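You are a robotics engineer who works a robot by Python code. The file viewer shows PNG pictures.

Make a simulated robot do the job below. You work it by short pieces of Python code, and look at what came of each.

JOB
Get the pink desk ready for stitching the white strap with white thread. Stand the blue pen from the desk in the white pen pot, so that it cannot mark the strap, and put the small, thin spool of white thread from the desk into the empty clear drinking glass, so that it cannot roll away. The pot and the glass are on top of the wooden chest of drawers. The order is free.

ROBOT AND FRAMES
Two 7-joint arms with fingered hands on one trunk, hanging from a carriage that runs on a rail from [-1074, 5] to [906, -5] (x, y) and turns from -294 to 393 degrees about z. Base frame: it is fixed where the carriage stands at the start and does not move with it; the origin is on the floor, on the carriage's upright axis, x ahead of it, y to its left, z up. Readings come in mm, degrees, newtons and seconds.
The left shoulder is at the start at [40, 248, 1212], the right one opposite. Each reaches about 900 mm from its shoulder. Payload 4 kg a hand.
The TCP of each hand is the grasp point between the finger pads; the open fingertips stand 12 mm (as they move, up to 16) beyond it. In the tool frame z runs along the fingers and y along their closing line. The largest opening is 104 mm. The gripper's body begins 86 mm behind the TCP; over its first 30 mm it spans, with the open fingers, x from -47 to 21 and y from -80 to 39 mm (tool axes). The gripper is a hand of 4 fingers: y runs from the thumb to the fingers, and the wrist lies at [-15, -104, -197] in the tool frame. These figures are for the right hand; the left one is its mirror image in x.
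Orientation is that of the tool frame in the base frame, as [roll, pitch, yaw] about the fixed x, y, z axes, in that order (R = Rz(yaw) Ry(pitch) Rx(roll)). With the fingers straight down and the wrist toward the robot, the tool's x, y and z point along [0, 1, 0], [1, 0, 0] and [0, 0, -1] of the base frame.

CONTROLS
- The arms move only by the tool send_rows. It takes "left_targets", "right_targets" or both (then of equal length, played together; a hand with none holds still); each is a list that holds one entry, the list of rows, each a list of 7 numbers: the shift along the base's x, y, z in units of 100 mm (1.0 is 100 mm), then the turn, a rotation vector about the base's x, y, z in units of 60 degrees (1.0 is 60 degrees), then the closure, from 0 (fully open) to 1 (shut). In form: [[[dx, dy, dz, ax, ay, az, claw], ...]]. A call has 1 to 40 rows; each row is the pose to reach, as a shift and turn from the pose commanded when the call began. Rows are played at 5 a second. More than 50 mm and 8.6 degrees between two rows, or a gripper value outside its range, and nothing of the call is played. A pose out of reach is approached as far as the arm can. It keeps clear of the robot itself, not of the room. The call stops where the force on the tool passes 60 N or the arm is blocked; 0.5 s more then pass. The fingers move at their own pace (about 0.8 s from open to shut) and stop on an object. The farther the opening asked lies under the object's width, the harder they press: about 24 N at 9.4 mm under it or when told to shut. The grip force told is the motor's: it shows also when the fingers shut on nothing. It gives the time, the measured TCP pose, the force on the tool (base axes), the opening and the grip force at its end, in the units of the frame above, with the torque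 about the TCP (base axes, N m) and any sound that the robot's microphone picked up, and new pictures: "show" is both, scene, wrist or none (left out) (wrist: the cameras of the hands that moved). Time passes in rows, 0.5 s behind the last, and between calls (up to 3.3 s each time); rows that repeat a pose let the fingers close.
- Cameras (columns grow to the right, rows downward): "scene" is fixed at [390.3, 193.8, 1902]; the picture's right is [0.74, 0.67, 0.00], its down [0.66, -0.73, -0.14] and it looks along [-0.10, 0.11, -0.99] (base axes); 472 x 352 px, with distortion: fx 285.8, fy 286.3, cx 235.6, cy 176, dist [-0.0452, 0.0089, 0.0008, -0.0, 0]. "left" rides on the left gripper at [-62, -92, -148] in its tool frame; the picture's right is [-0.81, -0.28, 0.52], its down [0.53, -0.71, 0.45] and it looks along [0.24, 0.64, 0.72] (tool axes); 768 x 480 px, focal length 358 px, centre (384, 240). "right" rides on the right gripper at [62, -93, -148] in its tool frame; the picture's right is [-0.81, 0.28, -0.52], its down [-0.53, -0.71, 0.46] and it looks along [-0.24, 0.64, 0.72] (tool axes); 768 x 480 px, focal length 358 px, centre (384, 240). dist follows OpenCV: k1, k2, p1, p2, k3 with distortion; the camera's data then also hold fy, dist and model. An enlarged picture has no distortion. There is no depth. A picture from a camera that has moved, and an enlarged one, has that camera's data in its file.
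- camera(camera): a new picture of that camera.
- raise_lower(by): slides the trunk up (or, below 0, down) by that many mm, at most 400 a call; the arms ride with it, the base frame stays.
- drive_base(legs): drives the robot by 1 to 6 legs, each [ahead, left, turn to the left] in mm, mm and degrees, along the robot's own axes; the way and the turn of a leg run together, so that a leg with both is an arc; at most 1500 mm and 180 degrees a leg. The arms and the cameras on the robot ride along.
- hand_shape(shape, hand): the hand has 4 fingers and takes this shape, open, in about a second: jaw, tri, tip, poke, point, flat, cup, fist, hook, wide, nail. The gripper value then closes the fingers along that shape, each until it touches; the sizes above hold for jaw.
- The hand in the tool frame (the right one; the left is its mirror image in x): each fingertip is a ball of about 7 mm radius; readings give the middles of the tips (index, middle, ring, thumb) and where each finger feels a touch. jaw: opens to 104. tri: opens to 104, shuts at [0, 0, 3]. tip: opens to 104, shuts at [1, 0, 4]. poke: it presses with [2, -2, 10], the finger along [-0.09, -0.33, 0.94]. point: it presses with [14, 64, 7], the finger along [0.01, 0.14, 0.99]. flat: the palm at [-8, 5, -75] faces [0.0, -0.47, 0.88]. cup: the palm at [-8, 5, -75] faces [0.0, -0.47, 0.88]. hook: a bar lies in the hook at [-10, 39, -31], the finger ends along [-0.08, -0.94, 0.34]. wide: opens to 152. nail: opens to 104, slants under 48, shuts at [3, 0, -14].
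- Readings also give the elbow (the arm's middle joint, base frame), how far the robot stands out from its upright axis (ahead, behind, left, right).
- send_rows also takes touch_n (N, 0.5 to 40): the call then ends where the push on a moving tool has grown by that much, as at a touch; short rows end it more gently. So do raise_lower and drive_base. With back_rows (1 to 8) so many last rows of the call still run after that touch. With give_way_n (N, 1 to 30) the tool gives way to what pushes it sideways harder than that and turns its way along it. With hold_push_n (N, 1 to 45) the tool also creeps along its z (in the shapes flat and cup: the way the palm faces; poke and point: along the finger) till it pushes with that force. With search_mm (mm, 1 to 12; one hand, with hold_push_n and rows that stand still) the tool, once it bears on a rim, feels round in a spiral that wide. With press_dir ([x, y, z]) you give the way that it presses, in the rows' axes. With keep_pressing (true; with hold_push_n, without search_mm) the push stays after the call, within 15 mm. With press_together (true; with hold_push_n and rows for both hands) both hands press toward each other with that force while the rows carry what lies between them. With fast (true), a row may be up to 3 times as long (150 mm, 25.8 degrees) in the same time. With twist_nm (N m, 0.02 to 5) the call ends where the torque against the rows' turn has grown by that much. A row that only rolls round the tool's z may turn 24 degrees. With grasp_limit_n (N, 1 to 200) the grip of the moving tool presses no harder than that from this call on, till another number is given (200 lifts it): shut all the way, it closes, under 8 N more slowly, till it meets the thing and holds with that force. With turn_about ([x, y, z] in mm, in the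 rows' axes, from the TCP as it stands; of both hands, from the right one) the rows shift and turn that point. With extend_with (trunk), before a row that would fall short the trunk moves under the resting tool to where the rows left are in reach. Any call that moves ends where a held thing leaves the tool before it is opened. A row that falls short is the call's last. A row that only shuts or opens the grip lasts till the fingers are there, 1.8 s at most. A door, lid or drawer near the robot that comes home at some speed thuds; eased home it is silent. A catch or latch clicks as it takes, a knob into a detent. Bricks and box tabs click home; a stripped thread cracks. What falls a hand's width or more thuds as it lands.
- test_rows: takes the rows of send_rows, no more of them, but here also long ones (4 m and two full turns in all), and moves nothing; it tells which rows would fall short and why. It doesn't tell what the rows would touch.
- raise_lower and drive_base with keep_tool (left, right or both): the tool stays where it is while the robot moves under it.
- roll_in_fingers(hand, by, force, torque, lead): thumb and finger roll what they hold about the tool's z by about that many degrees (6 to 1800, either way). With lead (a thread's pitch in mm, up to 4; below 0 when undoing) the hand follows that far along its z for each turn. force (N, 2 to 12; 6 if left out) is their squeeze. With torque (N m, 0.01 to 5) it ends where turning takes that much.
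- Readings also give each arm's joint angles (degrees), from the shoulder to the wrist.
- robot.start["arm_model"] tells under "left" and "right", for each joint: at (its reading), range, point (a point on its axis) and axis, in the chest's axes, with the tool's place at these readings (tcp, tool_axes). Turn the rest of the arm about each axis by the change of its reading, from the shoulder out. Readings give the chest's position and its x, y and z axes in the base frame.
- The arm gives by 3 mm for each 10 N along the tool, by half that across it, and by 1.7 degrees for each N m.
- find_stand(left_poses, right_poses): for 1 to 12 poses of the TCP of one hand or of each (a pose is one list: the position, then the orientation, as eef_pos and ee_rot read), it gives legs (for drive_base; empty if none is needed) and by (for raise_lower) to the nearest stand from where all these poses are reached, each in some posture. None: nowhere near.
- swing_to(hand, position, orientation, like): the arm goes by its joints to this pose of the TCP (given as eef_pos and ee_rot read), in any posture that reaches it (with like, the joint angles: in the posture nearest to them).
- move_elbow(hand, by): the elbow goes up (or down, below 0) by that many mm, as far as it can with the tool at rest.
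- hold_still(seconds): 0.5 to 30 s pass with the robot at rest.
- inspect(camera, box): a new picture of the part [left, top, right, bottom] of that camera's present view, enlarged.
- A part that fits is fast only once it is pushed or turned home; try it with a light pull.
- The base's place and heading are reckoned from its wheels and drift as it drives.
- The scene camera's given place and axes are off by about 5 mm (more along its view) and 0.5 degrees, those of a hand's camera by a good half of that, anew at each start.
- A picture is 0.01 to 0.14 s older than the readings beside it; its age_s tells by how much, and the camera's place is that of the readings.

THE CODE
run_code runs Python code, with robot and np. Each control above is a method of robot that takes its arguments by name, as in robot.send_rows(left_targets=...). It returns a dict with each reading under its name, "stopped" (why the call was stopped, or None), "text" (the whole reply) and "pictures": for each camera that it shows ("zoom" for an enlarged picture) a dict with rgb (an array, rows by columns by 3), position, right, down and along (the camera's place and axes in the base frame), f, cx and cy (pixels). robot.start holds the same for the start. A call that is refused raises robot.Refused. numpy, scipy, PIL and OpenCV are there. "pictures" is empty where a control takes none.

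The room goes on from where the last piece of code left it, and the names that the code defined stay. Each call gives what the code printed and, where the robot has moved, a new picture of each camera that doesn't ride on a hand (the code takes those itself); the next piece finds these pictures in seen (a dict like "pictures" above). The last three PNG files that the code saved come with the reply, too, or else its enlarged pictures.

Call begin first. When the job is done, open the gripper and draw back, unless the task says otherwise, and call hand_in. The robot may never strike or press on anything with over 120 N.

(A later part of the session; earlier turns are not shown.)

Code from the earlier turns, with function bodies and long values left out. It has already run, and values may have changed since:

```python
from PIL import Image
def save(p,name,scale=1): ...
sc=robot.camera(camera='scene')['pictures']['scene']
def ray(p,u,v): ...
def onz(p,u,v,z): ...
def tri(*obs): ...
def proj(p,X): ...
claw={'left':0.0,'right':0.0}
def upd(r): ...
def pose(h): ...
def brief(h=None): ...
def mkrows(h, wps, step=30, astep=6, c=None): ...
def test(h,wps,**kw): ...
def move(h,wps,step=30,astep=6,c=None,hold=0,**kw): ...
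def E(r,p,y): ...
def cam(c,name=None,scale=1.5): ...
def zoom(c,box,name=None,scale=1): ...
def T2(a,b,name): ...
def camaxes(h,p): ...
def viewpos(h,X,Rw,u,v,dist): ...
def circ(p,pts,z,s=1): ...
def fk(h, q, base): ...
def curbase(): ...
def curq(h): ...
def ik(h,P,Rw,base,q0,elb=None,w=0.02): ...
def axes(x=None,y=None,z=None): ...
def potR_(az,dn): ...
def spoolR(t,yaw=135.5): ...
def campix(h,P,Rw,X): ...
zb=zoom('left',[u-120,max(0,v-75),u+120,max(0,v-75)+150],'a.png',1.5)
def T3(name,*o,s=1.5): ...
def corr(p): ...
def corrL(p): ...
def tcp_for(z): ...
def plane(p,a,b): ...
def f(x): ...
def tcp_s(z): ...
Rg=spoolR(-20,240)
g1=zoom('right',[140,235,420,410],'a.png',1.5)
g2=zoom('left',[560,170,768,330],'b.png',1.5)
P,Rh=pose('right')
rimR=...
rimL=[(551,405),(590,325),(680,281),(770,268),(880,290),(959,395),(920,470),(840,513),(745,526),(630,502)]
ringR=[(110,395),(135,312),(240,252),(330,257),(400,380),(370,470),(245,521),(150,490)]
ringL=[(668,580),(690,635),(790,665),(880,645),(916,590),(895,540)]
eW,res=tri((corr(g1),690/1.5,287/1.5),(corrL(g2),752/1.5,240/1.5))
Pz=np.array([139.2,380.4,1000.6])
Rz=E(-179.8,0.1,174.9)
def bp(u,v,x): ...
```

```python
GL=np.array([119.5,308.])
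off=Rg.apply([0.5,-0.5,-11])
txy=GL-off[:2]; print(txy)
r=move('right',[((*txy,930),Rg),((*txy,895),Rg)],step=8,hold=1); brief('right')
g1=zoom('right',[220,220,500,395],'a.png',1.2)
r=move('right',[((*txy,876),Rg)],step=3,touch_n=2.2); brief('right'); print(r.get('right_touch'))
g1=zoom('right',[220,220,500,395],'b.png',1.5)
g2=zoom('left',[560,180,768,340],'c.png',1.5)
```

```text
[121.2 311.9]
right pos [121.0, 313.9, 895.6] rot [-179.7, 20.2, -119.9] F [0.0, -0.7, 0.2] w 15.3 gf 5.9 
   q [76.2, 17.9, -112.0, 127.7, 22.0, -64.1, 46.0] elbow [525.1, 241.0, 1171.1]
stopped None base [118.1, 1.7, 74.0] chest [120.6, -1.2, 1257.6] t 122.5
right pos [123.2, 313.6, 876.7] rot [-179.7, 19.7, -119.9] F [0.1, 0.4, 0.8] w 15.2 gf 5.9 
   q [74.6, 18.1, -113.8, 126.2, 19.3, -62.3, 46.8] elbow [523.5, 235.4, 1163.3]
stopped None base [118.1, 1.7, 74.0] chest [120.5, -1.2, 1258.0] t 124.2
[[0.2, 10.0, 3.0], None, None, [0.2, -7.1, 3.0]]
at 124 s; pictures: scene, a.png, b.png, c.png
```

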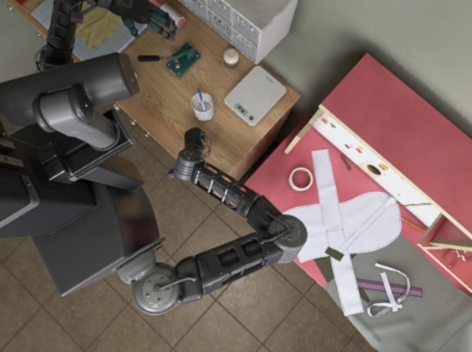

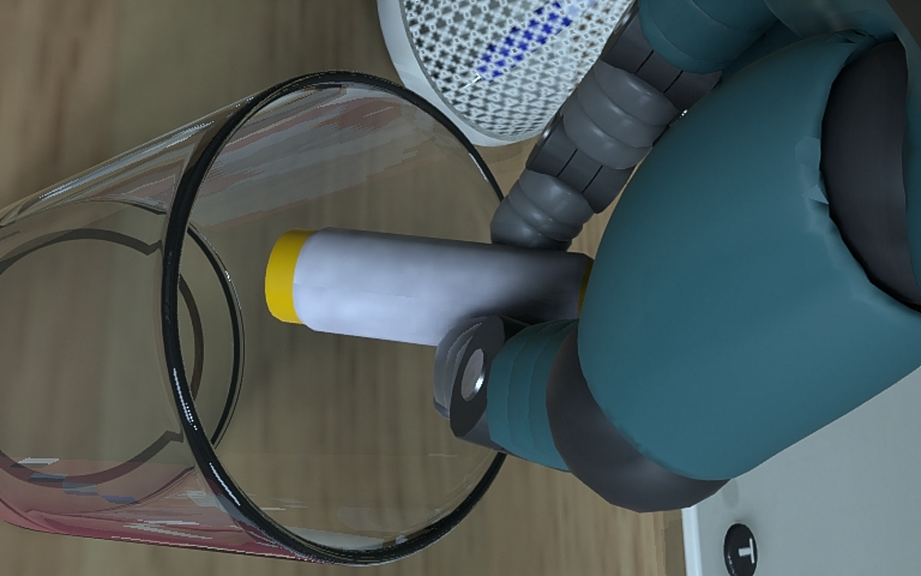

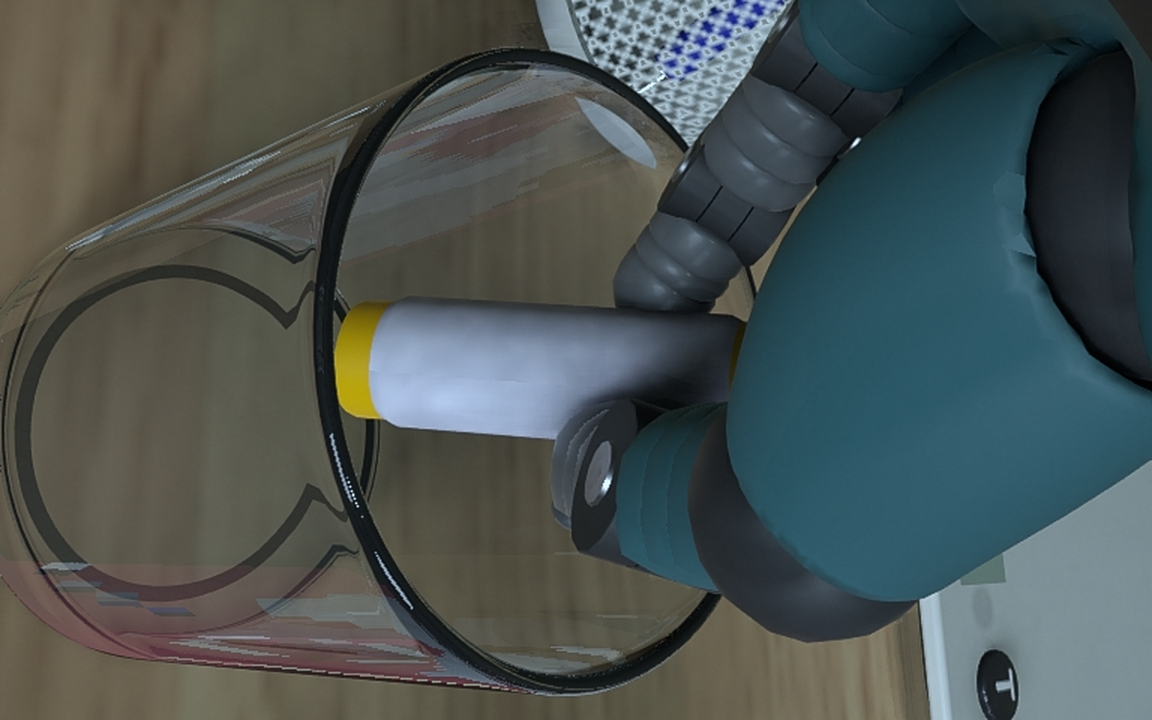

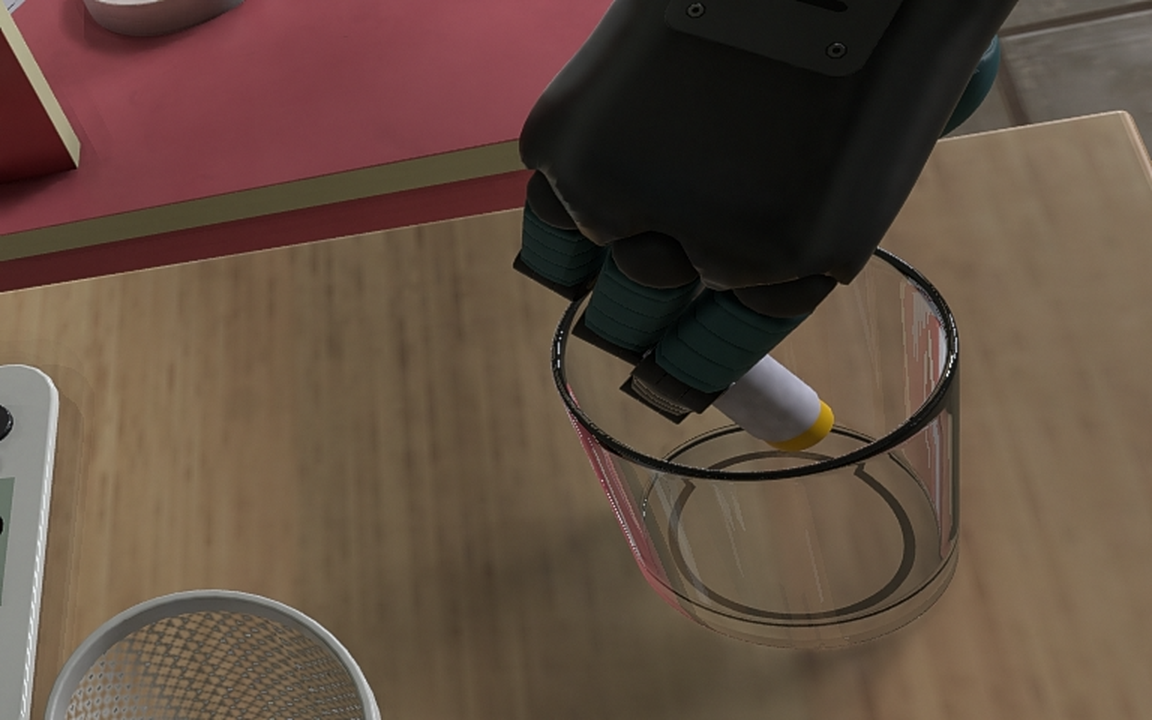

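```python
P,Rh=pose('right')
rimR2=[(314,320),(335,180),(400,95),(515,46),(610,72),(680,138),(715,600),(660,662),(560,694),(460,665),(370,550)]
for z in (870,873.5,877): print(z,circ(corr(g1),rimR2,z,1.5))
def clear(Pt,op,C):
    balls=[((0,14+op,3.5),7),((1,24+op*.9,-8),9),((2,29+op*.8,-20),8),((3,34+op*.7,-32),9.5),((0,-13-op,3),7),((0,-19-op*.9,-6),8.5),((0,-25-op*.8,-15),10),((0,-30-op*.6,-32),9),((-12,33,-38),10)]
    out=[]
    for b,rr in balls:
        w=Pt+Rh.apply(b); rad=np.linalg.norm(w[:2]-C); dr=38.7-rad; dz=max(0,w[2]-872.5)
        out.append(round(np.hypot(dr,dz)-rr-1.3,1))
    return out
C=circ(corr(g1),rimR2,873.5,1.5)[0][:2]
for dz in (0,-4,-8):
    for op in (0,5): print(dz,op,np.array(clear(P+[0,0,dz],op,C)))
print(Rh.inv().apply(np.array([*C,P[2]])-P))
```

```text
870 (array([117.9, 312. ,  40.6]), np.float64(0.6562345407936476))
873.5 (array([118.7, 308.3,  39.5]), np.float64(0.6387301507694119))
877 (array([119.4, 304.6,  38.4]), np.float64(0.6212257607630747))
0 0 [15.4  9.1 15.4 22.7 14.1 10.6 10.9 24.9 33. ]
0 5 [11.   5.6 13.9 22.4  9.6  7.   9.  24.5 33. ]
-4 0 [15.4  7.  11.9 18.8 14.1  9.   7.7 21.  29.1]
-4 5 [11.   3.1 10.1 18.4  9.6  4.9  5.4 20.5 29.1]
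-8 0 [15.4  5.8  8.6 14.9 14.1  8.2  4.9 17.2 25.1]
-8 5 [11.   1.4  6.5 14.4  9.6  3.8  2.1 16.5 25.1]
[ 6.5  1.3 -2.3]
at 124 s; pictures: none, as the robot has not moved
```

```python
d=Rh.apply([3,0.3,0]); d[2]=0
r=move('right',[(P+d+[0,0,-6],None)],step=2,touch_n=2.2); brief('right'); print(r.get('right_touch'))
if not r['stopped']:
    r=upd(robot.send_rows(right_targets=[[[0,0,0,0,0,0,c] for c in (0.87,0.83,0.80,0.78,0.78,0.78,0.78)]])); claw['right']=0.78
    brief('right'); print(r.get('right_touch'),r['right_fingertips']); print(r['text'][-250:])
g1=zoom('right',[180,220,500,420],'b.png',1.5)
g2=zoom('left',[560,180,768,340],'c.png',1.5)
```

```text
right pos [119.3, 308.7, 871.8] rot [-179.7, 19.7, -119.9] F [-0.4, -0.3, -0.7] w 15.2 gf 5.9 
   q [73.6, 17.6, -114.3, 125.8, 18.1, -62.7, 47.1] elbow [521.7, 236.4, 1155.4]
stopped None base [118.1, 1.7, 74.0] chest [120.5, -1.2, 1258.0] t 125.3
[[0.2, 10.5, 3.6], None, None, [0.0, -7.1, 3.5]]
right pos [119.5, 308.9, 871.9] rot [-179.7, 19.7, -119.9] F [0.3, 0.2, -0.4] w 22.6 gf 0.1 
   q [73.6, 17.6, -114.3, 125.8, 18.2, -62.7, 47.1] elbow [521.7, 236.4, 1155.4]
stopped None base [118.1, 1.7, 74.0] chest [120.6, -1.1, 1258.0] t 127.3
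None [[0.1, 17.4, 4.0], [-9.4, -5.0, -48.2], [-25.4, -6.5, -56.0], [1.5, -19.9, 3.5]]
0, -50.0]
trunk travel left (down, up): [-380.0, 383.0]
robot x, y, heading: [118.1, 1.7, 74.0]
stands out: [420.0, 94.0, 579.0, 394.0]
chest position: [120.6, -1.1, 1258.0]
chest axes: [[0.2798, 0.9601, 0.0], [-0.9601, 0.2798, 0.0], [0.0, 0.0, 1.0]]
at 127 s; pictures: scene, b.png, c.png
```

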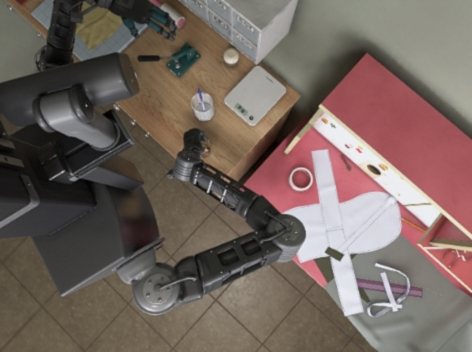

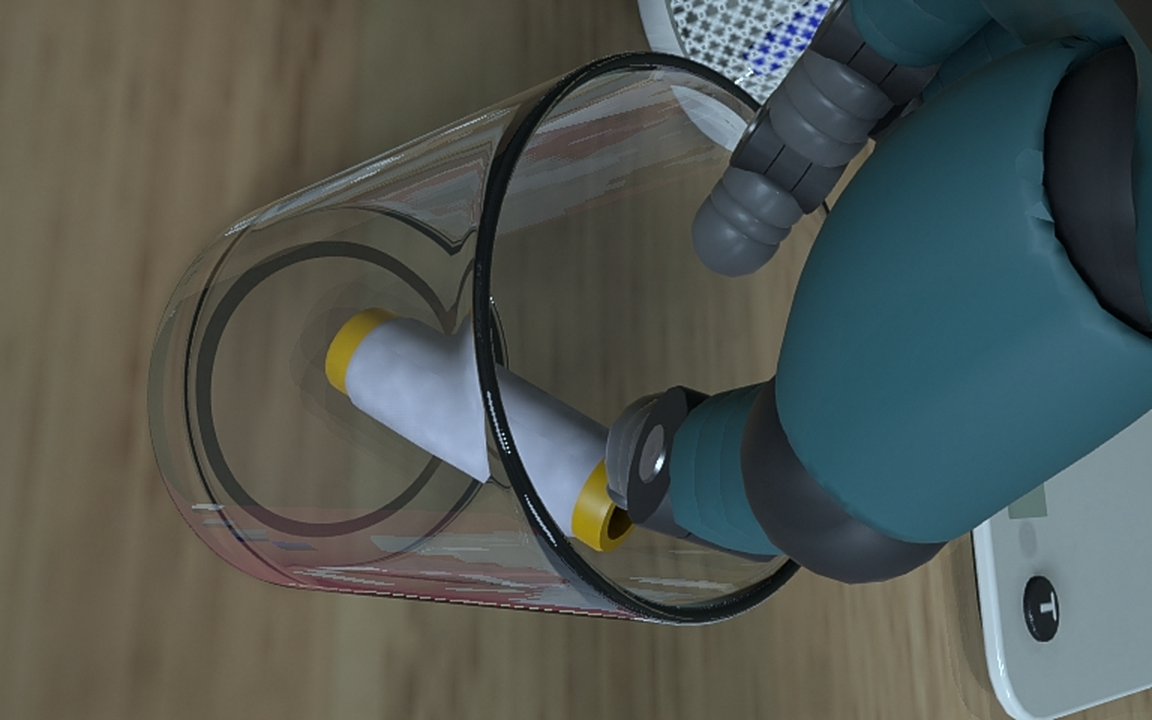

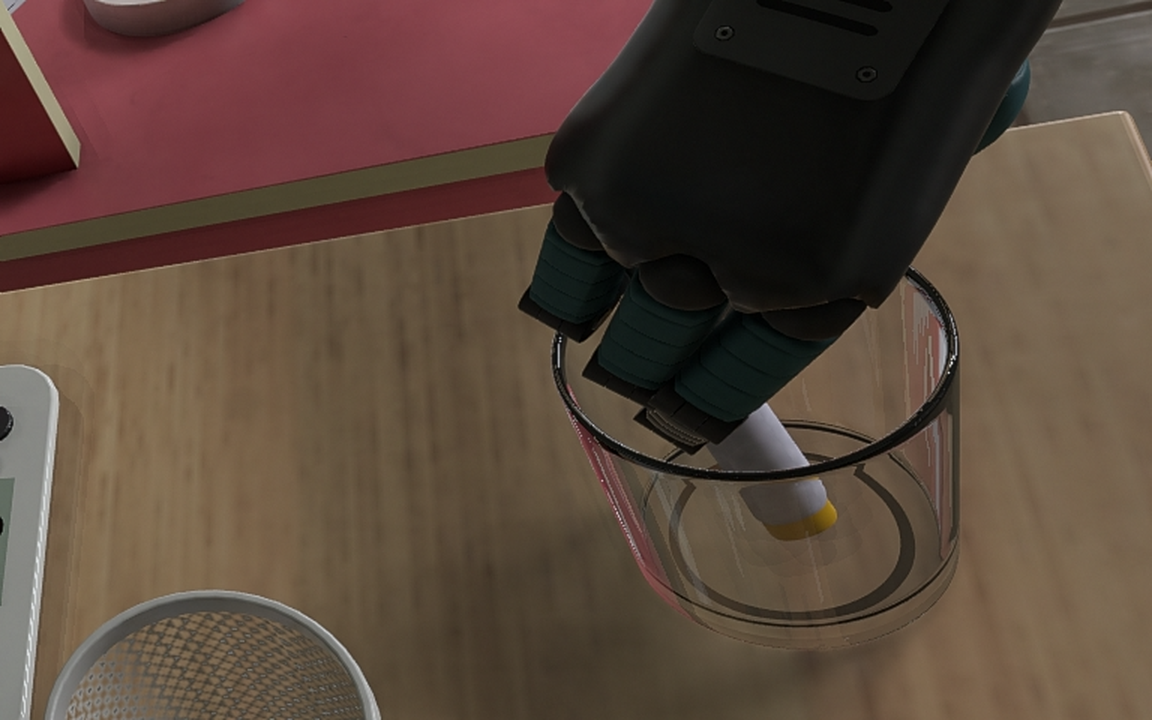

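```python
P,Rh=pose('right')
r=move('right',[(P+[0,0,30],None)],step=8)
r=move('right',[(P+[10,0,110],None)],step=20)
r=move('right',[((290,330,1060),spoolR(0,215),0.0)],step=22,astep=5,hold=2); brief()
r=upd(robot.hold_still(seconds=3))
f1=zoom('left',[490,190,768,430],'a.png',1.5)
f2=zoom('scene',[160,70,260,175],'b.png',2)
scF=cam('scene')
both=np.hstack([sc['rgb'],scF['rgb']]); Image.fromarray(both).resize((1888,704),Image.LANCZOS).save('c.png')
```

```text
left pos [-118.8, 416.8, 1169.8] rot [165.0, -0.2, 120.3] F [1.1, -0.7, -0.2] w 103.8 gf 0.1 
   q [-12.1, 46.7, 52.4, 138.8, 98.9, -92.9, -15.4] elbow [-357.8, 157.7, 1056.3]
right pos [289.8, 329.1, 1058.9] rot [179.5, 0.4, -145.0] F [-0.3, -0.2, 0.0] w 104.1 gf 0.1 
   q [90.7, 58.1, -92.0, 141.7, 66.3, -58.1, 39.0] elbow [675.2, 83.6, 1262.6]
stopped None base [118.1, 1.7, 74.0] chest [119.7, -0.9, 1261.6] t 132.6
at 136 s; pictures: scene, a.png, b.png, c.png
```

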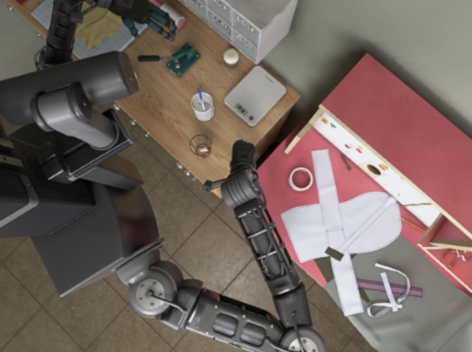

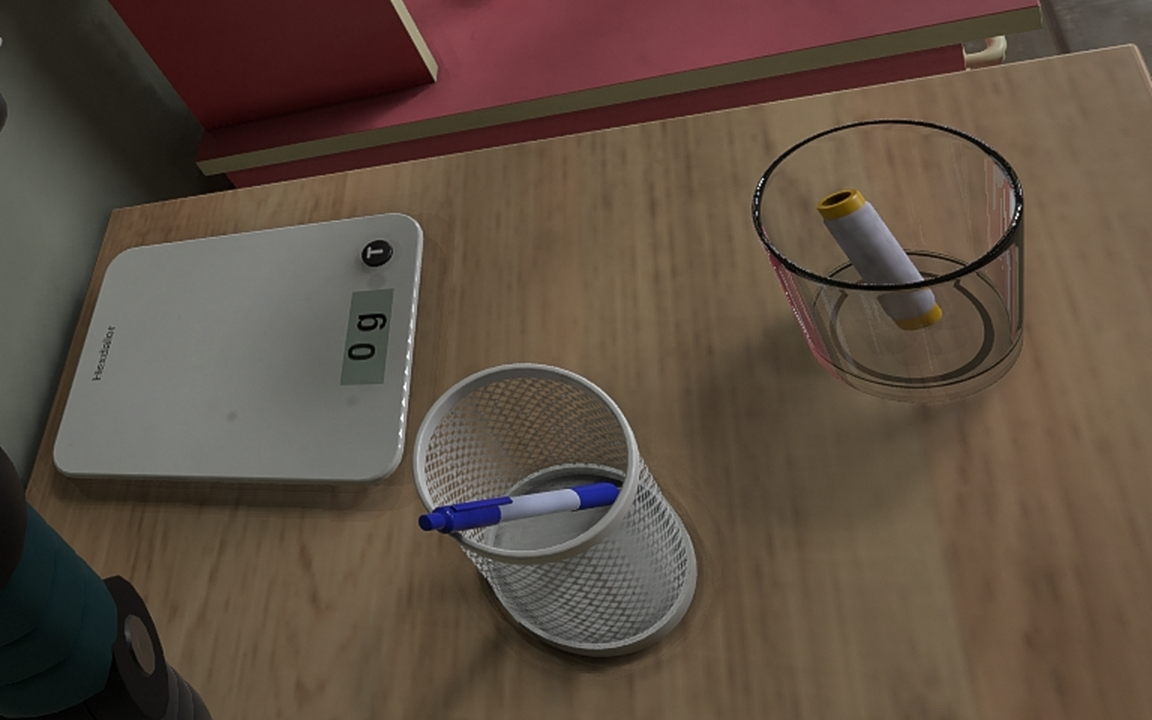

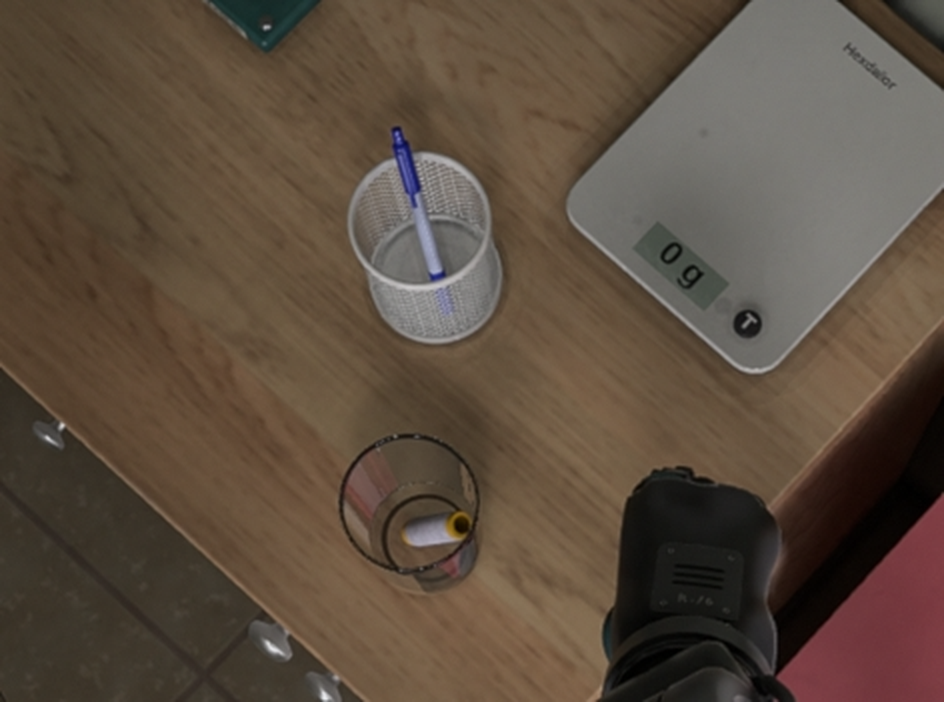

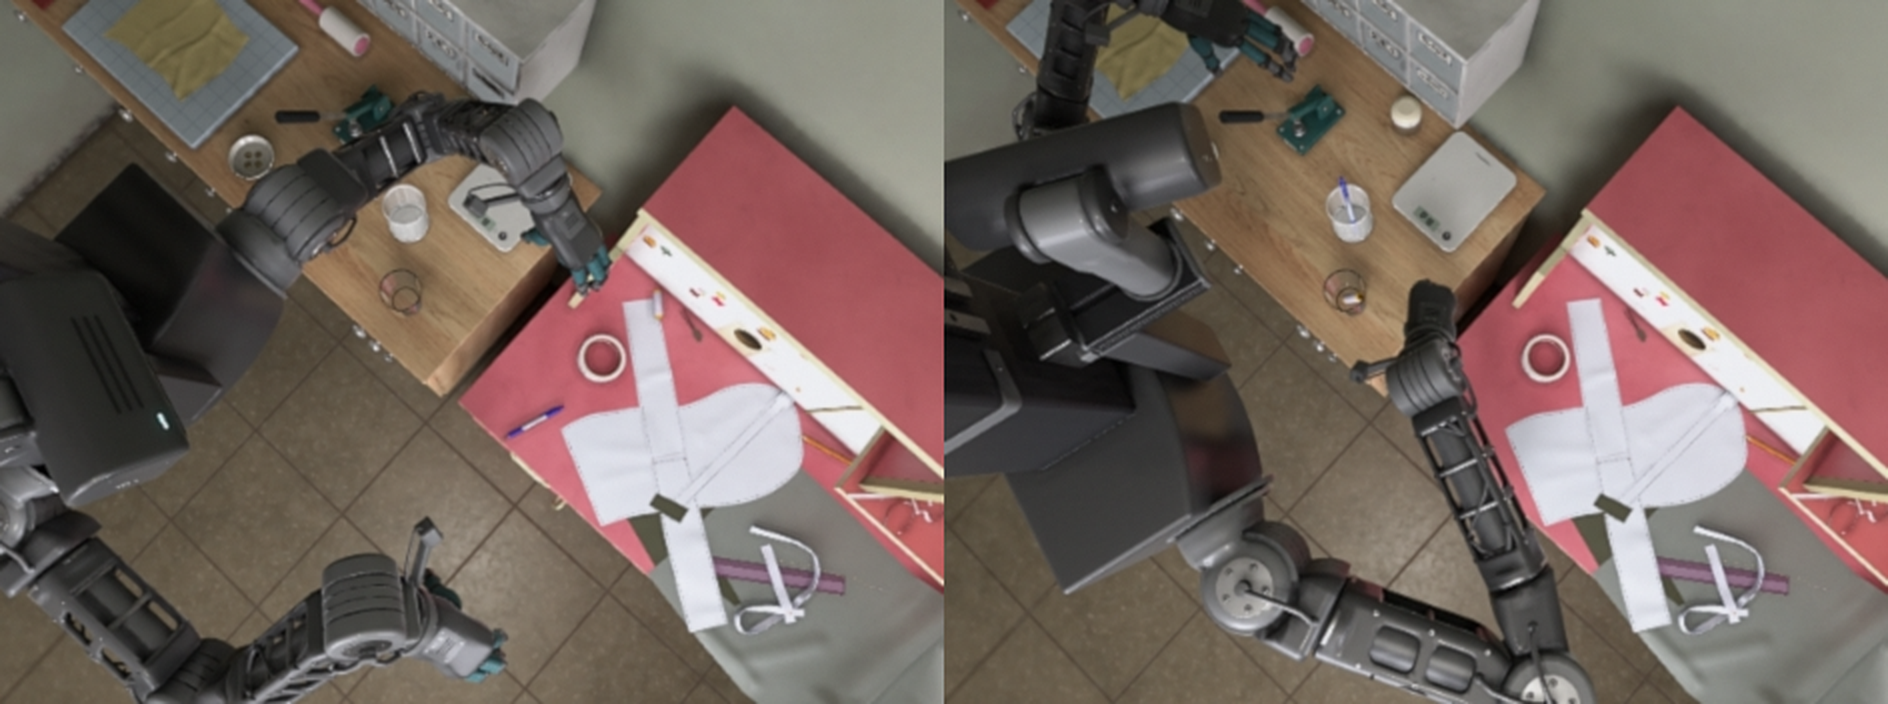

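Request:
hand_in()

```text
Handed in.
```

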